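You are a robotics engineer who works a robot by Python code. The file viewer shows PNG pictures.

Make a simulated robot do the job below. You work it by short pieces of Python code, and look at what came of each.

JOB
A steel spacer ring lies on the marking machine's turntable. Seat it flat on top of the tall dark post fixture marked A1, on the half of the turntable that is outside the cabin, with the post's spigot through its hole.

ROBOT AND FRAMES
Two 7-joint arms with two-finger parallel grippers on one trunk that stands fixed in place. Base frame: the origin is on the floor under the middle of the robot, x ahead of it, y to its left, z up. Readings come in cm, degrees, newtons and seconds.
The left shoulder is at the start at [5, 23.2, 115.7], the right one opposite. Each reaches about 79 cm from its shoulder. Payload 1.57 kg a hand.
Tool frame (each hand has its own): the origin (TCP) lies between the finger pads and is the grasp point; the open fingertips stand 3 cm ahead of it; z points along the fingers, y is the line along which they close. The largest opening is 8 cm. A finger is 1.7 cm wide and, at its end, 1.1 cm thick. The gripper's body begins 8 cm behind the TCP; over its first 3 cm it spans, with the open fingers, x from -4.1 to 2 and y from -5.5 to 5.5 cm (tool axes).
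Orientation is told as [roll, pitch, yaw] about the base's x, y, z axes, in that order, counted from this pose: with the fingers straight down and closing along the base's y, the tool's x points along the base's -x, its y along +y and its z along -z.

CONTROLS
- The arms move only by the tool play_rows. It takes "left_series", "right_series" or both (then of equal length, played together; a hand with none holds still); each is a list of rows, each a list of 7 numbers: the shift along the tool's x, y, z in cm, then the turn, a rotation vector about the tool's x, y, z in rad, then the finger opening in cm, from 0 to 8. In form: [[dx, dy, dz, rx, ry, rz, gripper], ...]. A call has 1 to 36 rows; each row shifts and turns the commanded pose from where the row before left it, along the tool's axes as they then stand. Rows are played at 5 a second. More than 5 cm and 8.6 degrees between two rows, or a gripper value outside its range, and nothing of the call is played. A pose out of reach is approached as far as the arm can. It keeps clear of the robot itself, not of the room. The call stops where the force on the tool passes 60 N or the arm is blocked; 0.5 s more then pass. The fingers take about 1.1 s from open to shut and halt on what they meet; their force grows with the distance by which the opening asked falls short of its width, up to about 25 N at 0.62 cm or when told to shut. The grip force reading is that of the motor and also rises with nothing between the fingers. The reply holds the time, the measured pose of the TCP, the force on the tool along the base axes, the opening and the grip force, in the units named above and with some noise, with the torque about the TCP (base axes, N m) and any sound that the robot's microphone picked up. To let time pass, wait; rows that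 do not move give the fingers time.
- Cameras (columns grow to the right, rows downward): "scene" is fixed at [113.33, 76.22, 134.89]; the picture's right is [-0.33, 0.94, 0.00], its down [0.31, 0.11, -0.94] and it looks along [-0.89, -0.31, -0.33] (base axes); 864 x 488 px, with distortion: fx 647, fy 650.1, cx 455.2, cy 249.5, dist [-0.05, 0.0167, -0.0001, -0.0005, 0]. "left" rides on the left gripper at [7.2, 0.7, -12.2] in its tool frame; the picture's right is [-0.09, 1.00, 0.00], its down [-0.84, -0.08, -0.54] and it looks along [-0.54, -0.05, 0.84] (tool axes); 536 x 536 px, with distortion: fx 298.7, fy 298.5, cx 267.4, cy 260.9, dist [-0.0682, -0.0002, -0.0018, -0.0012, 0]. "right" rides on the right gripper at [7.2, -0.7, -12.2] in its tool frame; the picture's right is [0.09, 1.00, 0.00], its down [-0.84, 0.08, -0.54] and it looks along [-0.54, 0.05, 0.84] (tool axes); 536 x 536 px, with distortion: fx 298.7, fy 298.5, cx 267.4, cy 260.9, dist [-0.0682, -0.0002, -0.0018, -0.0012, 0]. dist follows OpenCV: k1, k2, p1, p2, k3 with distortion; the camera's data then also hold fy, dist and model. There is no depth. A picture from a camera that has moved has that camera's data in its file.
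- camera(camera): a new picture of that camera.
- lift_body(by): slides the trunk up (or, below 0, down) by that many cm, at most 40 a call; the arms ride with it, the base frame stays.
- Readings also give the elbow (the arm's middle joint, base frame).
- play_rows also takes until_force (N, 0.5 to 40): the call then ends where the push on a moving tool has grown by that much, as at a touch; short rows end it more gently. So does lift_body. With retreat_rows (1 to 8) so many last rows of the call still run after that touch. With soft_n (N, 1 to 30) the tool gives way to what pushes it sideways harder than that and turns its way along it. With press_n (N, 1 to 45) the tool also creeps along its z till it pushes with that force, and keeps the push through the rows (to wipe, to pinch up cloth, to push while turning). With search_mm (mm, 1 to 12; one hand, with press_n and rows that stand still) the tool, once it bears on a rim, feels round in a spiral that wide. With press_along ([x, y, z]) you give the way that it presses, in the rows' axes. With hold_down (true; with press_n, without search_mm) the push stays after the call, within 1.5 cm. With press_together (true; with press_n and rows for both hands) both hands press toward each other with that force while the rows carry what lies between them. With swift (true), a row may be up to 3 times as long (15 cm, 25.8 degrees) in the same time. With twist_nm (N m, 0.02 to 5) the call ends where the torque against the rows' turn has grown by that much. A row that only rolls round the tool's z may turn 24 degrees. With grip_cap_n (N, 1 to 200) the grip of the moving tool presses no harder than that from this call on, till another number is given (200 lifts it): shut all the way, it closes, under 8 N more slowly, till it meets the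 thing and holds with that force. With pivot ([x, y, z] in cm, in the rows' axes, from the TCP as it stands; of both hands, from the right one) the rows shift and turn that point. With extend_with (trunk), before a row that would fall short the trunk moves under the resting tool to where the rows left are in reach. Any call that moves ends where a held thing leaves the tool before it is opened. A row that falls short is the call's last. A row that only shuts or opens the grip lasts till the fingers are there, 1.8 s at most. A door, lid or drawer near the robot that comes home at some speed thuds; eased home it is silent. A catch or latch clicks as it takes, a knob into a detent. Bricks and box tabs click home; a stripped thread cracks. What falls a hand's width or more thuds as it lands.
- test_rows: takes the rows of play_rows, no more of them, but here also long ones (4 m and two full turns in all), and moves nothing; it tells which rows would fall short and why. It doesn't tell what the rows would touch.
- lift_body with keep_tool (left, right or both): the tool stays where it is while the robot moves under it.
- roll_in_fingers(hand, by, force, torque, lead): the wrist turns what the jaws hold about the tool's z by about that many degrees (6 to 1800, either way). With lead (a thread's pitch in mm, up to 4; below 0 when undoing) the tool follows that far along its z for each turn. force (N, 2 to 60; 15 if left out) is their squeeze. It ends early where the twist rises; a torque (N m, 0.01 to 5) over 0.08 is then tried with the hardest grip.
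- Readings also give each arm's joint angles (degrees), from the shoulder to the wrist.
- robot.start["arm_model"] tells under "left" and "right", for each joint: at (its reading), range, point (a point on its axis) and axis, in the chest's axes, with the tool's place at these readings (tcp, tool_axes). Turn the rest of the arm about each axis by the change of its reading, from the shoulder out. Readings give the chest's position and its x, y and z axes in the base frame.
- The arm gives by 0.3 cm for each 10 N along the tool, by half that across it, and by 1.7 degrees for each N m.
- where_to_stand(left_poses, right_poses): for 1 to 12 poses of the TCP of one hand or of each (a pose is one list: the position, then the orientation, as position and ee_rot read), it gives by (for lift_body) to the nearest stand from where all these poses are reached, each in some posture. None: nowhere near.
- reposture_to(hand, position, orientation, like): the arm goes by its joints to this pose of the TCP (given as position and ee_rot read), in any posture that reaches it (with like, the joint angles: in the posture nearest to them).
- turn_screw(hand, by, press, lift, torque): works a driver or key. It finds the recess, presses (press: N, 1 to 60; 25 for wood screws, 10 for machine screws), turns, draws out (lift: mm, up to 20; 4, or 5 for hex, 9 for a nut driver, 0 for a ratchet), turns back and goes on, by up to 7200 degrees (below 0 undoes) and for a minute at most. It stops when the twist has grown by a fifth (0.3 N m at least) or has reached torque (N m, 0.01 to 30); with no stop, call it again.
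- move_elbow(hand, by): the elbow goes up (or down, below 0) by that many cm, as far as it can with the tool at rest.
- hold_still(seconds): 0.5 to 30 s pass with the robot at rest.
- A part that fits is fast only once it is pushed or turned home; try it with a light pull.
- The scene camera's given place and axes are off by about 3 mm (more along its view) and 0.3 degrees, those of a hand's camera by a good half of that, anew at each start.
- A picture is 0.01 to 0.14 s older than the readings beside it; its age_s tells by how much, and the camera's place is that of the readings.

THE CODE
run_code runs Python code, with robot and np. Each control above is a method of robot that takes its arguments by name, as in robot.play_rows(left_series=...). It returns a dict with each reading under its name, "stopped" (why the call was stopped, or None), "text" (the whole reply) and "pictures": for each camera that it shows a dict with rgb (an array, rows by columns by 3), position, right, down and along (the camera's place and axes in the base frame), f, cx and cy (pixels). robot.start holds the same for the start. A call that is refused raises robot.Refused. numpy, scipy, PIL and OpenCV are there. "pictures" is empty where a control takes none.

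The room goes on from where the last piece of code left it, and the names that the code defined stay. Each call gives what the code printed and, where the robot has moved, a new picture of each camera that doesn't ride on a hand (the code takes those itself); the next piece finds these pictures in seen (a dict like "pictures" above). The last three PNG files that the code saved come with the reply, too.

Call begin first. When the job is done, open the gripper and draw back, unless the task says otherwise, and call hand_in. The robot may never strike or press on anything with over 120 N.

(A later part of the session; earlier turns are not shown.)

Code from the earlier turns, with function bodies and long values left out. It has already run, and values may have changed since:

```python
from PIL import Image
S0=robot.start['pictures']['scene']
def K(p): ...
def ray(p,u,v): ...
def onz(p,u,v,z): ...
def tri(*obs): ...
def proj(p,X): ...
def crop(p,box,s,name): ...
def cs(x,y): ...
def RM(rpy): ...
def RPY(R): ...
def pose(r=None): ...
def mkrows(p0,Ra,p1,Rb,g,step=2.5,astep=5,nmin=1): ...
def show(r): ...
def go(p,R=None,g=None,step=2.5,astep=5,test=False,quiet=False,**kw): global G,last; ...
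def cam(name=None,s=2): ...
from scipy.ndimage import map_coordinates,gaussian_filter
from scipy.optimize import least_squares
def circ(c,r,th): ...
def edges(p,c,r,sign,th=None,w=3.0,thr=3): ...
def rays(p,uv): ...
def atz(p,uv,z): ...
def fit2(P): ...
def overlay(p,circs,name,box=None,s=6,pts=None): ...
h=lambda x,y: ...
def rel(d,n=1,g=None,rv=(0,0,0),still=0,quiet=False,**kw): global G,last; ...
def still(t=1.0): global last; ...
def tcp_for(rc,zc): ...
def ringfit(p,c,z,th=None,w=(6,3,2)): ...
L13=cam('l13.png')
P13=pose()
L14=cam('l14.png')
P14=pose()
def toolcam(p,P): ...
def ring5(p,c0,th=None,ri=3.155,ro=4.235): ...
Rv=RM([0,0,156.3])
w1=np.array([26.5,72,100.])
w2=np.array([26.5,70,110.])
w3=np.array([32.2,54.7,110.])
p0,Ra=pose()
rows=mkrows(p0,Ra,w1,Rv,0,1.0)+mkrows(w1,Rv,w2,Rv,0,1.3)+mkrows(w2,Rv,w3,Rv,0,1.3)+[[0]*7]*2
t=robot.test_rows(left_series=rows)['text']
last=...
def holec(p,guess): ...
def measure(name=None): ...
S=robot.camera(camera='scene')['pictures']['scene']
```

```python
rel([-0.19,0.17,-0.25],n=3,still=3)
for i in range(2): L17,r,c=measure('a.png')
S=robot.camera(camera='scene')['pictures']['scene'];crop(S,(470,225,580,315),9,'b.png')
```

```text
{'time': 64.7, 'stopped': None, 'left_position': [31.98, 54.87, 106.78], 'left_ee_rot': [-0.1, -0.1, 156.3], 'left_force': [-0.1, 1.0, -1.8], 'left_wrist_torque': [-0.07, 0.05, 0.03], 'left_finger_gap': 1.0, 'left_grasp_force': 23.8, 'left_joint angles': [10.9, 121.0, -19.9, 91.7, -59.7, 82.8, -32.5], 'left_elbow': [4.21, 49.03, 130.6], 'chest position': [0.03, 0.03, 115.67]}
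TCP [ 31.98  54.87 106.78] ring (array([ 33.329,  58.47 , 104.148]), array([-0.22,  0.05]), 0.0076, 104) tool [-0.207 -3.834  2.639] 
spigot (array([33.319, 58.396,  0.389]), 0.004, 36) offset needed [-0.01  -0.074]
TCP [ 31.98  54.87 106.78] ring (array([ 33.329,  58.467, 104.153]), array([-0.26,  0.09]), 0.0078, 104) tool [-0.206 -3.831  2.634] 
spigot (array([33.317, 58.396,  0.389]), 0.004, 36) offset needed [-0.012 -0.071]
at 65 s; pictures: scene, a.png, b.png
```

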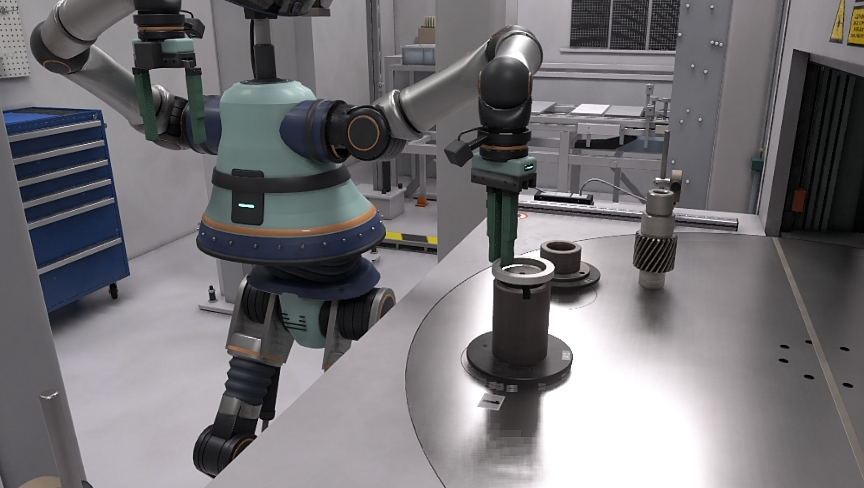

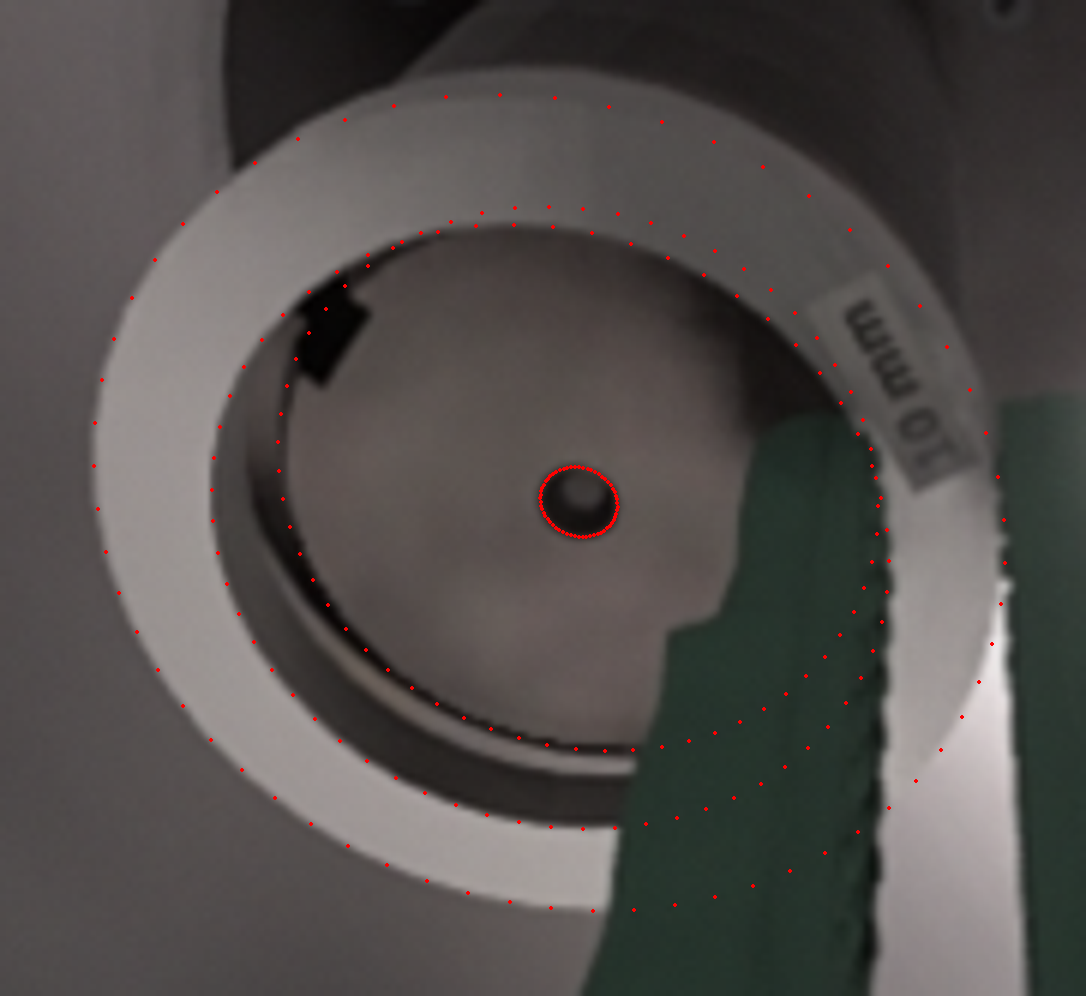

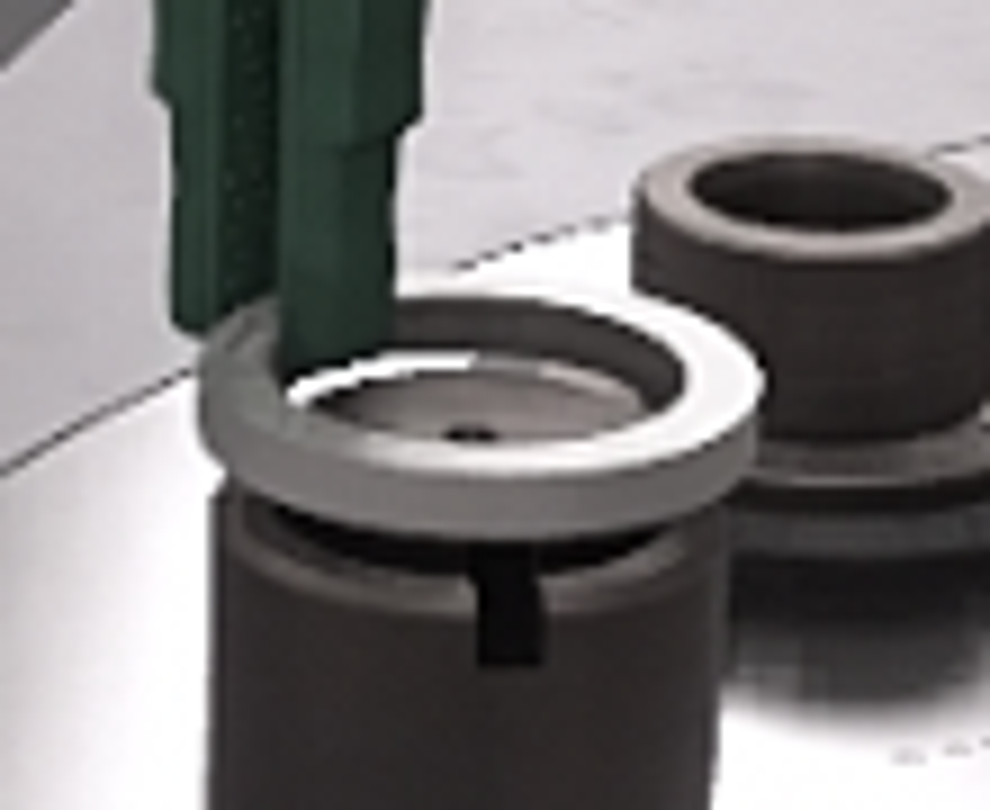

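```python
r=rel([0,-0.09,-0.15],n=2,still=4,quiet=True);print(r['left_position'],r['left_mean force'],r['left_wrist_torque'])
for i in range(8):
    if r['left_mean force'][2]>0.5 or r['left_position'][2]<106.1: break
    r=rel([0,0,-0.1],n=1,still=4,quiet=True);print(r['left_position'],r['left_mean force'],r['left_wrist_torque'],r['stopped'])
L18,r,c=measure('a.png')
S=robot.camera(camera='scene')['pictures']['scene'];crop(S,(470,225,580,315),9,'b.png')
```

```text
[31.91, 54.69, 106.73] [-0.11, 0.15, -1.92] [-0.05, 0.02, 0.02]
[31.98, 54.68, 106.56] [0.1, -0.04, -1.79] [-0.07, 0.04, -0.02] None
[31.92, 54.67, 106.4] [0.04, 0.03, -1.62] [-0.06, 0.07, 0.0] None
[32.01, 54.74, 106.32] [0.0, -0.05, -2.23] [-0.05, 0.06, 0.01] None
[31.77, 54.82, 106.16] [0.33, 0.45, -1.74] [-0.02, 0.01, 0.01] None
[31.83, 54.82, 106.13] [-0.34, 0.04, -1.35] [-0.06, 0.02, -0.01] None
[31.83, 54.82, 106.13] [-0.12, 0.07, -0.08] [-0.04, 0.01, 0.03] None
[31.83, 54.81, 106.13] [0.23, 0.48, 2.59] [0.03, 0.0, 0.01] None
TCP [ 31.83  54.81 106.13] ring (array([ 33.101,  58.196, 103.524]), array([-0.36, -0.29]), 0.0063, 103) tool [-0.193 -3.602  2.619] 
spigot (array([33.127, 58.186,  0.389]), 0.004, 36) offset needed [ 0.026 -0.01 ]
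at 74 s; pictures: scene, a.png, b.png
```

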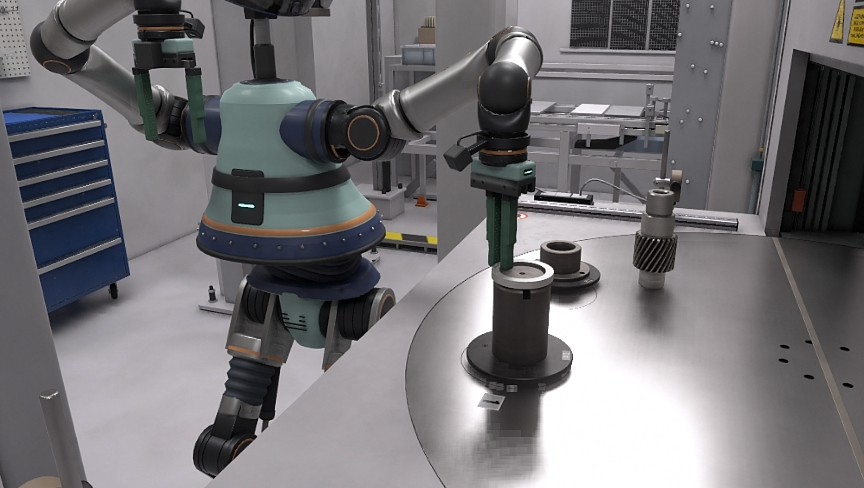

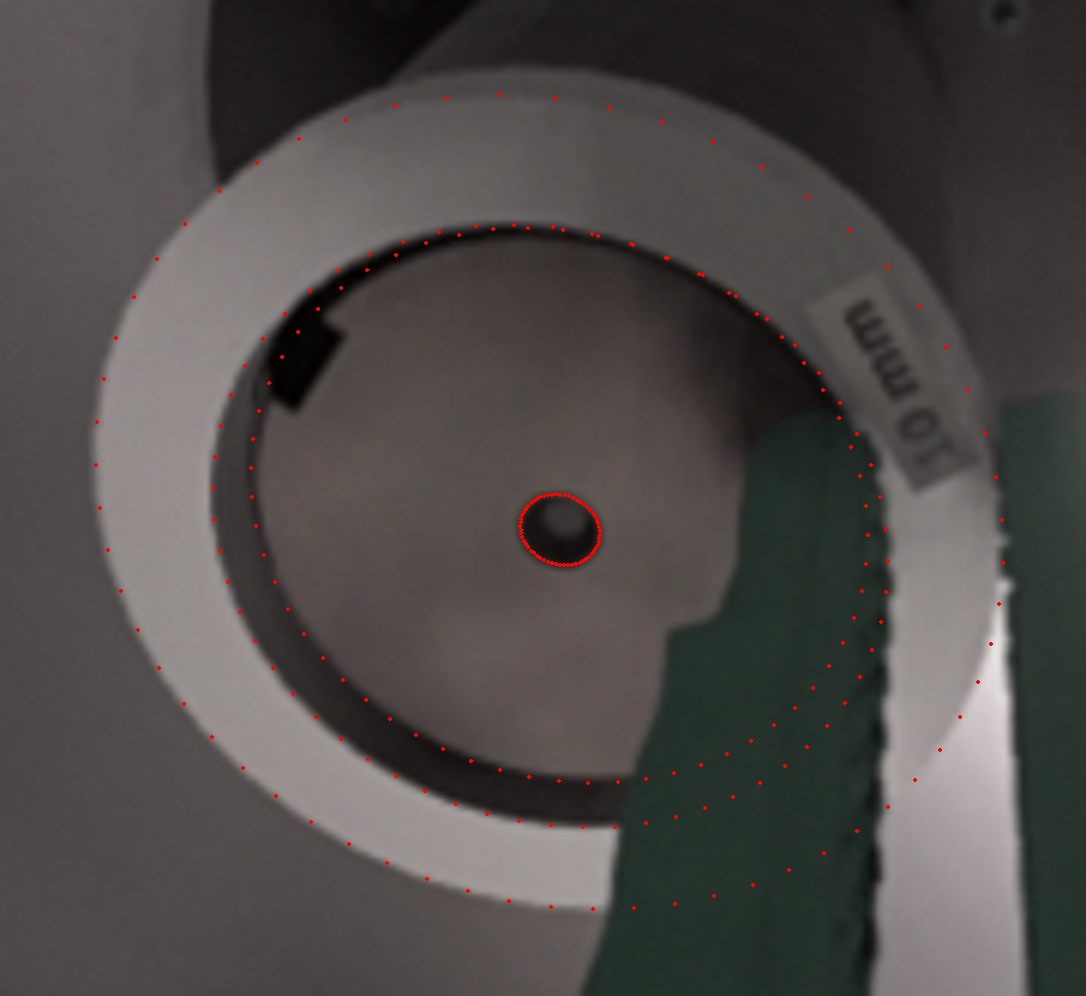

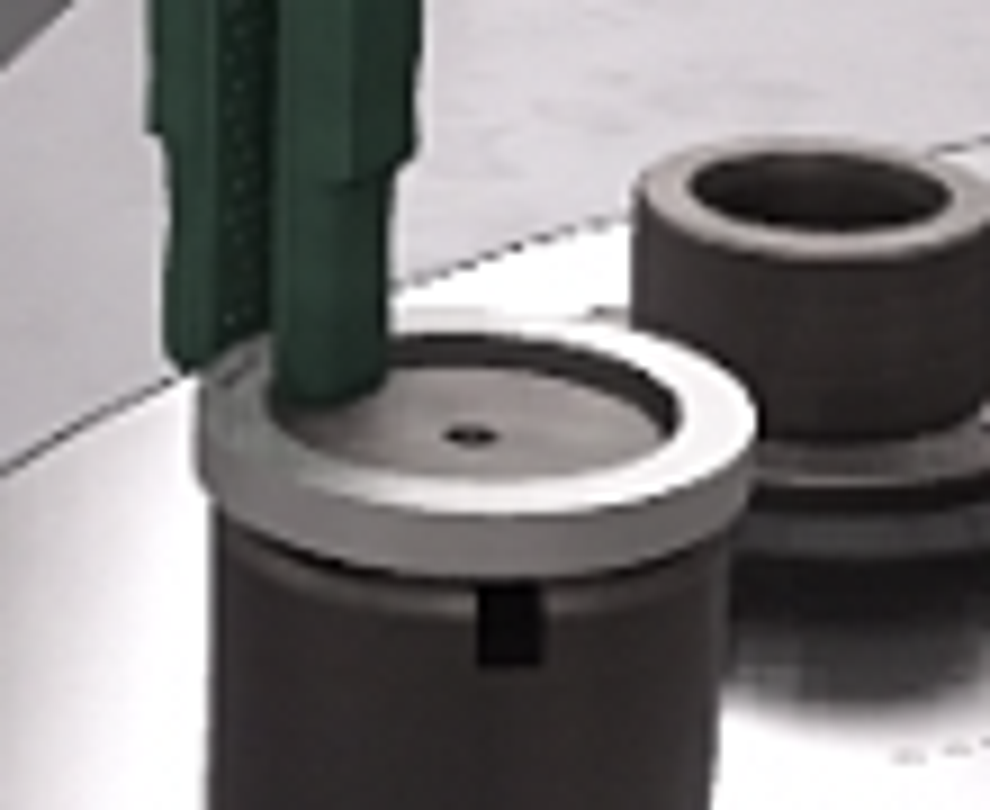

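```python
r=rel([0,0,0.17],n=1,still=3,quiet=True);print(r['left_position'],r['left_mean force'])
G=2.4
last=robot.play_rows(left_series=[[0,0,0,0,0,0,G]]*5);print(last['text'])
rel([0,0,2.0],n=4,still=3)
L19=cam();P19=pose()
r=ring5(L19,[33.15,58.2,103.05]);print(r)
c,f=holec(L19,[33.15,58.22]);print(f)
overlay(L19,[(r[0],3.155),(r[0],4.235),(c,.38)],'a.png',s=6)
S=robot.camera(camera='scene')['pictures']['scene'];crop(S,(470,225,580,315),9,'b.png')
```

```text
[31.83, 54.81, 106.13] [0.47, 0.35, 0.54]
time: 76.0
left_position: [31.97, 54.65, 106.23]
left_ee_rot: [-0.1, -0.1, 156.3]
left_force: [0.0, 0.0, -0.6]
left_mean force: [0.04, -0.2, -0.01]
left_wrist_torque: [0.03, 0.01, 0.0]
left_finger_gap: 2.38
left_grasp_force: 0.1
left_joint angles: [11.0, 120.6, -20.5, 92.5, -60.1, 81.9, -31.9]
left_elbow: [4.21, 49.05, 130.45]
right_position: [34.55, 3.8, 121.33]
right_ee_rot: [0.0, 0.0, 0.1]
right_force: [0.6, -0.3, -0.5]
right_mean force: [-0.23, 0.01, -0.06]
right_wrist_torque: [0.0, -0.02, 0.02]
right_finger_gap: 8.0
right_grasp_force: 0.1
right_joint angles: [122.6, 2.0, -77.3, 76.2, -59.9, 109.1, -97.0]
right_elbow: [29.53, -22.22, 132.1]
left joints allow a turn about the tool's z of: [140.0, -220.0]
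trunk travel left (down, up): [-32.7, 11.6]
chest position: [0.02, 0.01, 115.67]
chest axes: [[1.0, 0.0, 0.0], [0.0, 1.0, 0.0], [0.0, 0.0, 1.0]]
{'time': 77.5, 'stopped': None, 'left_position': [31.94, 54.83, 108.23], 'left_ee_rot': [-0.1, -0.1, 156.3], 'left_force': [-1.1, -0.7, -0.3], 'left_wrist_torque': [0.01, -0.04, -0.02], 'left_finger_gap': 2.38, 'left_grasp_force': 0.1, 'left_joint angles': [10.8, 121.9, -18.4, 90.9, -58.8, 84.5, -32.7], 'left_elbow': [4.09, 48.65, 130.81], 'chest position': [0.02, 0.01, 115.67]}
(array([ 33.264,  58.221, 103.044]), array([-0.28, -0.29]), 0.0045, 112)
(array([33.298, 58.252,  0.39 ]), 0.004, 36)
at 78 s; pictures: scene, a.png, b.png
```

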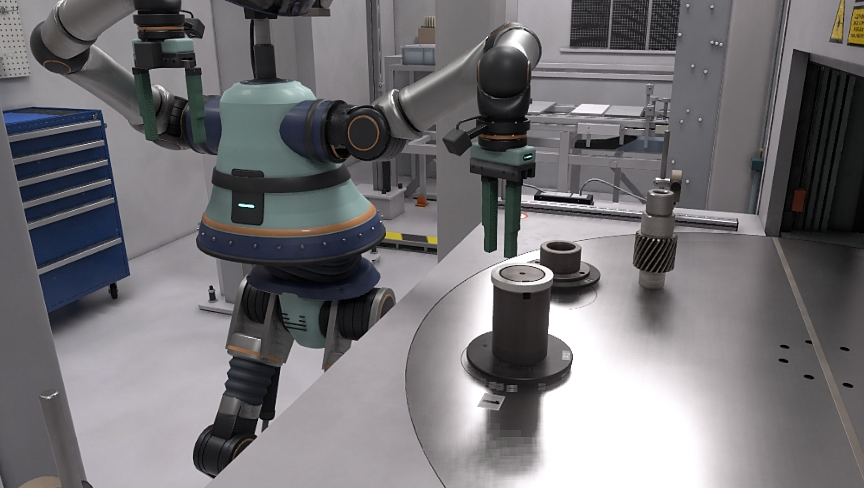

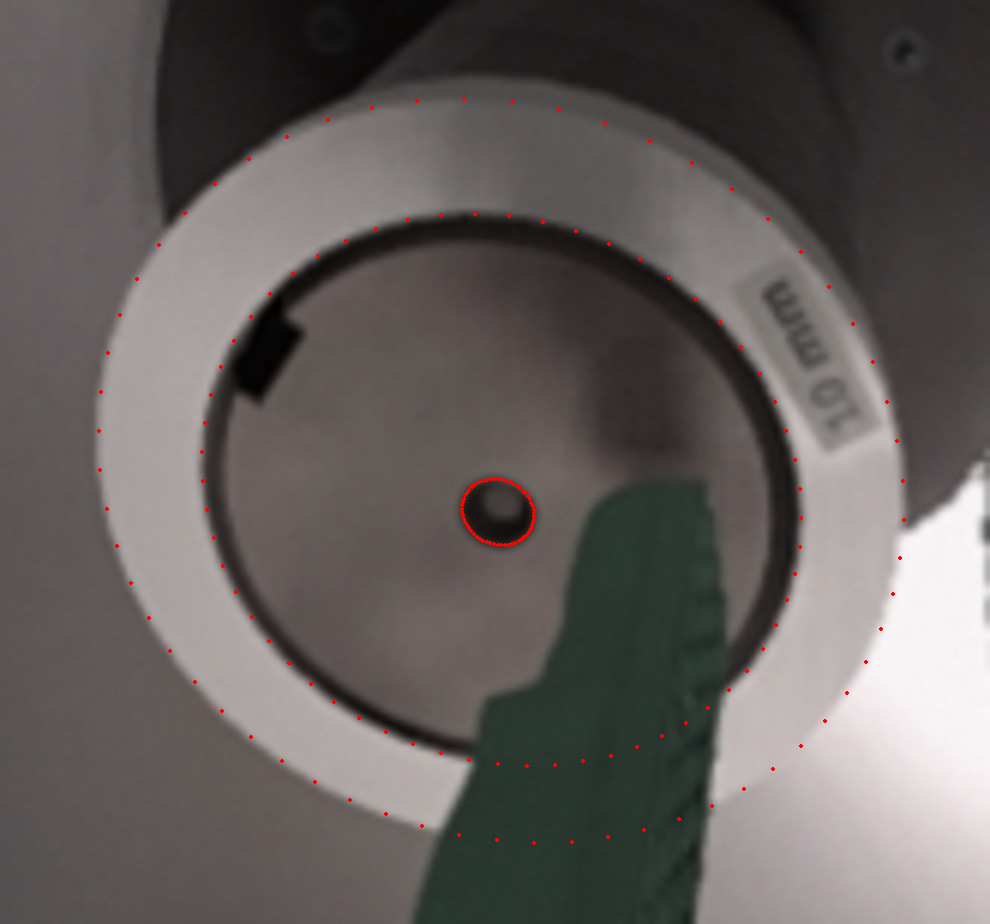

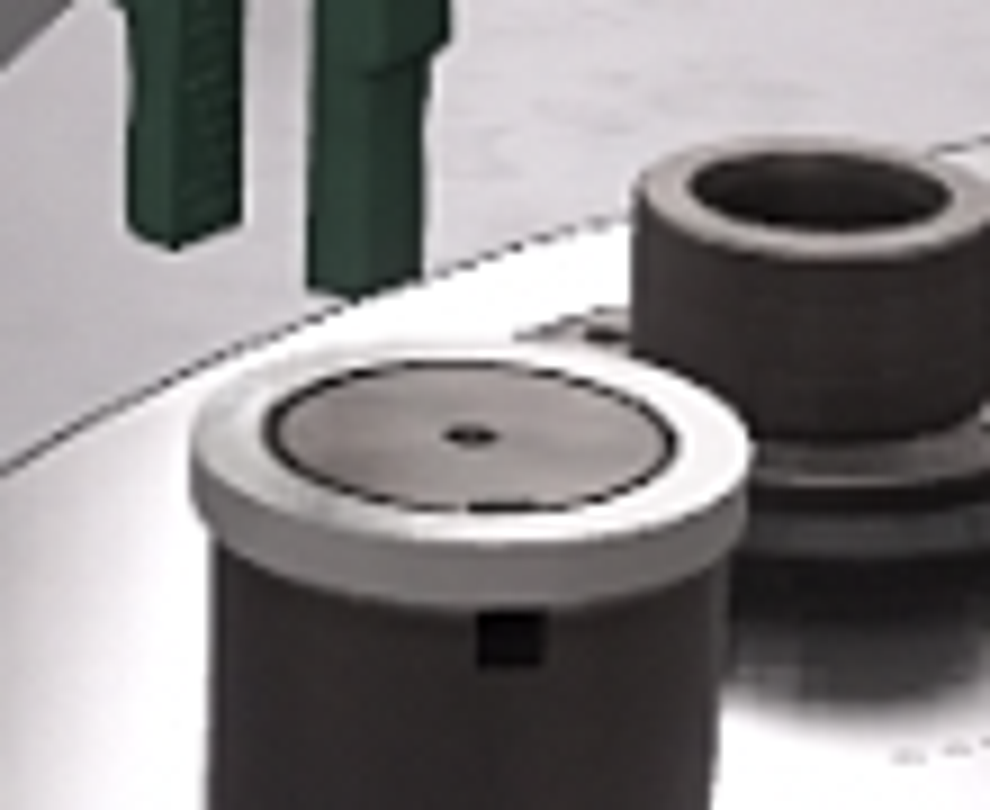

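```python
rel([0,0,5],n=3,g=2.4,quiet=True)
rel([0,0,2],n=2,g=8,still=4,quiet=True)
L20=cam('l20.png');print(ring5(L20,[33.25,58.25,103.05]))
go([29,40,122],[0,0,110],test=True)
go([29,40,122],[0,0,110]);still(3)
S=robot.camera(camera='scene')['pictures']['scene']
a=Image.new('RGB',(1600,800))
for i,p in enumerate([S0,S]): a.paste(Image.fromarray(p['rgb']).crop((450,180,700,430)).resize((800,800),Image.BICUBIC),(i*800,0))
a.save('a.png')
```

```text
(array([ 33.284,  58.213, 102.89 ]), array([-0.37, -0.59]), 0.0075, 135)
every row is in reach
{'time': 82.3, 'stopped': None, 'left_position': [29.0, 39.98, 121.99], 'left_ee_rot': [-0.1, 0.0, 109.9], 'left_force': [1.1, 0.4, 0.0], 'left_wrist_torque': [0.02, -0.01, -0.02], 'left_finger_gap': 7.96, 'left_grasp_force': 0.0, 'left_joint angles': [14.6, 130.7, 8.5, 101.1, -45.2, 103.1, -55.8], 'left_elbow': [1.9, 45.4, 135.03], 'chest position': [0.02, 0.02, 115.67]}
{'time': 85.3, 'stopped': None, 'left_position': [29.02, 39.99, 121.97], 'left_ee_rot': [0.0, 0.1, 110.0], 'left_force': [-0.4, 1.3, -0.4], 'left_wrist_torque': [0.0, 0.0, 0.0], 'left_finger_gap': 7.96, 'left_grasp_force': 0.0, 'left_joint angles': [14.5, 130.7, 8.4, 101.1, -45.2, 103.1, -55.8], 'left_elbow': [1.9, 45.4, 135.03], 'chest position': [0.02, 0.01, 115.67]}
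at 85 s; pictures: scene, l20.png, a.png
```

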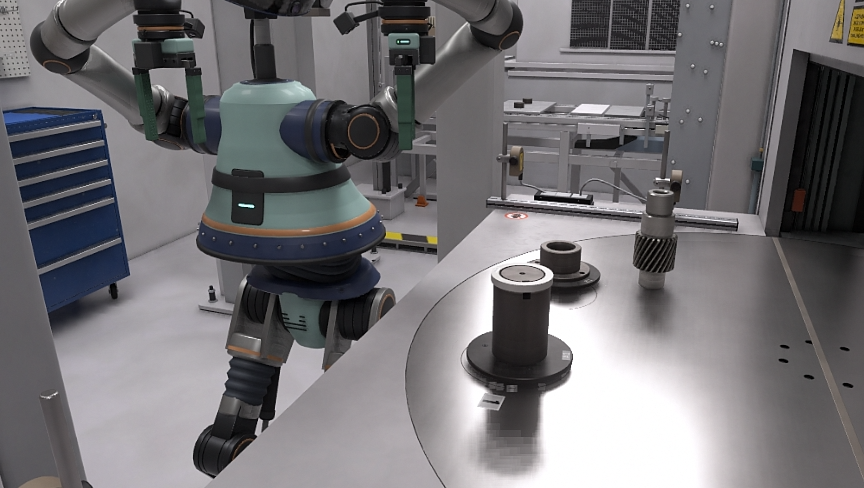

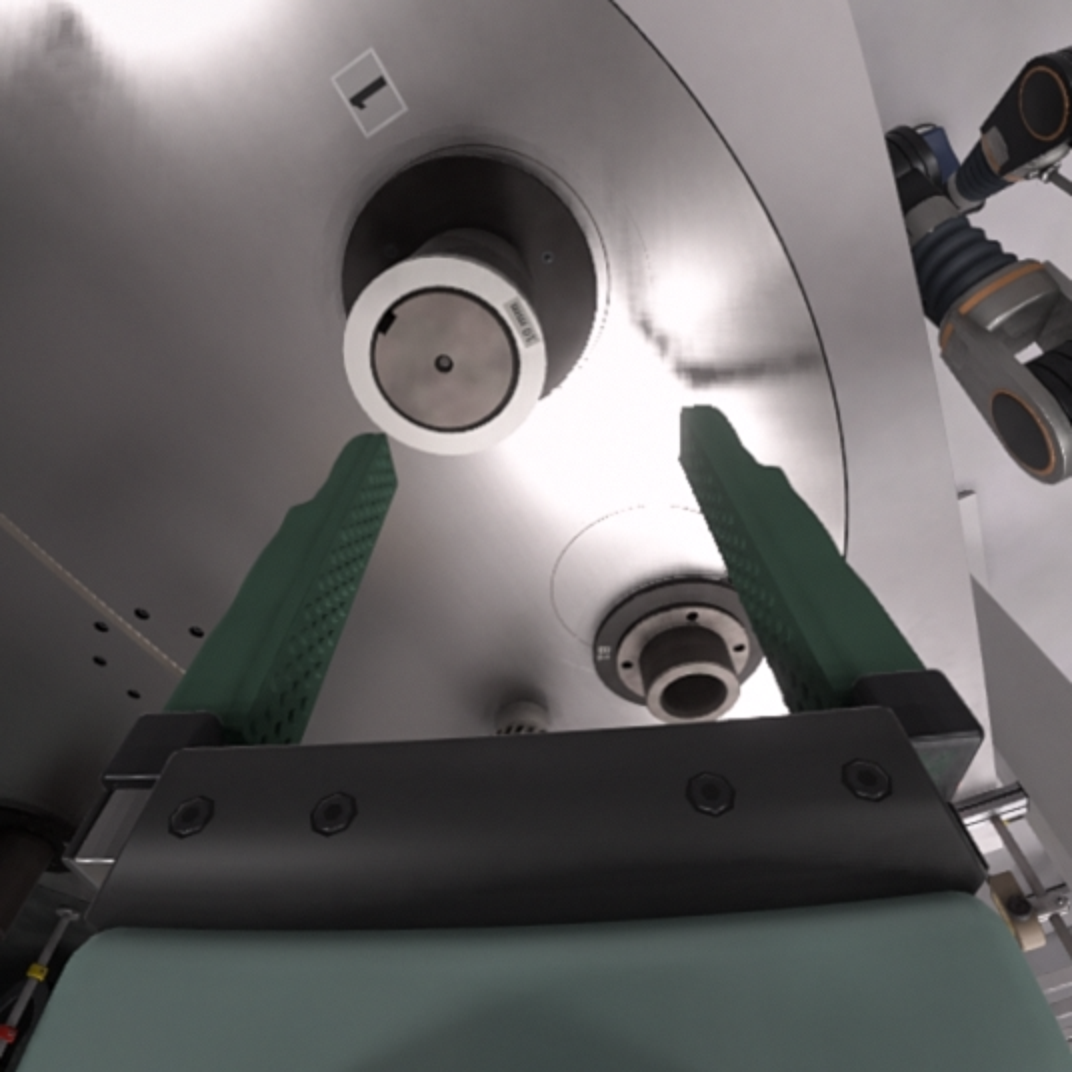

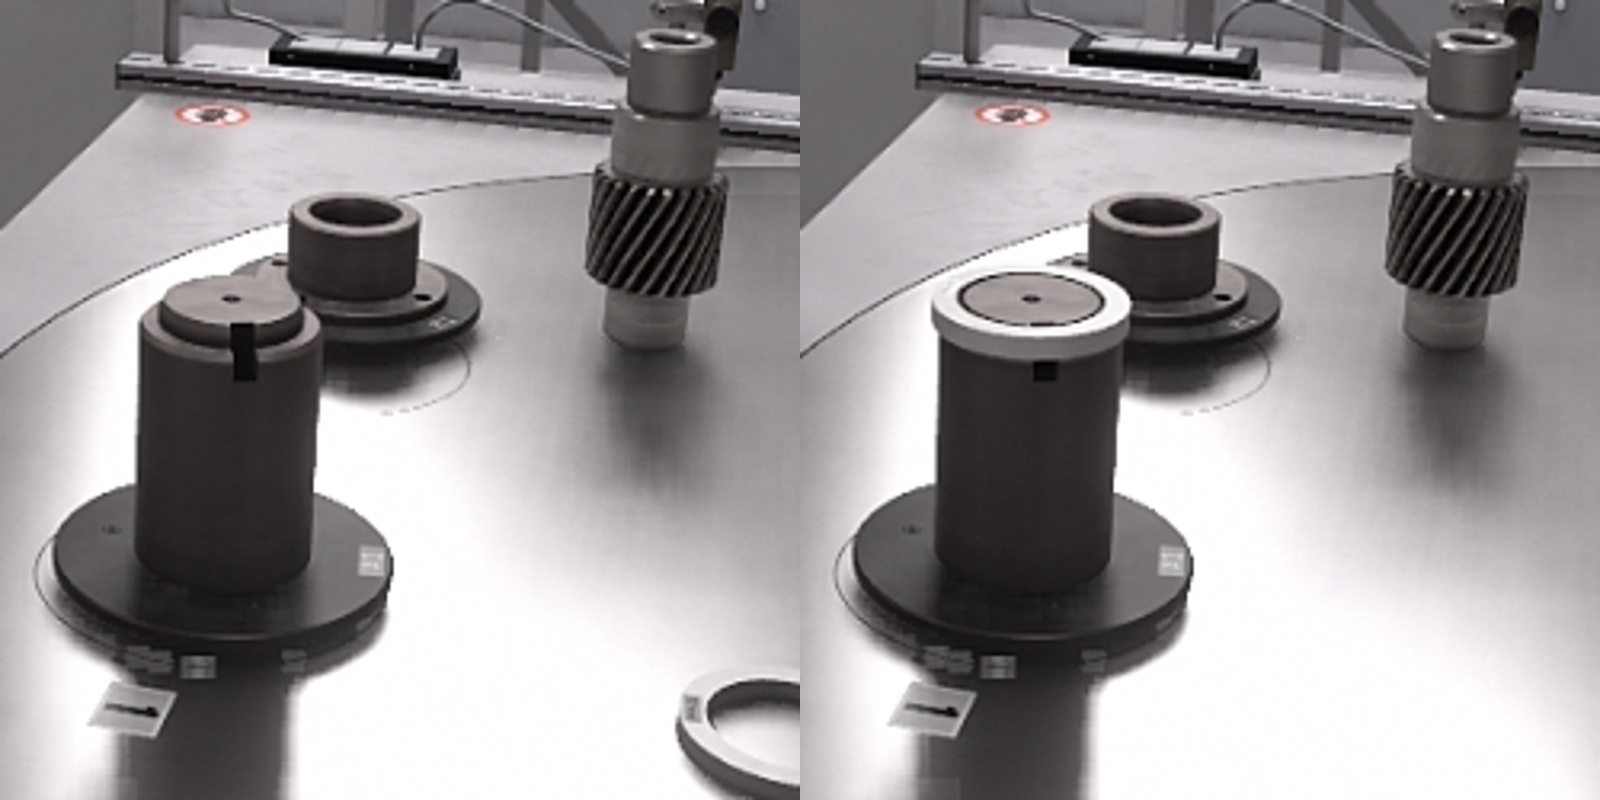

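Request:
hand_in()

```text
Handed in.
```

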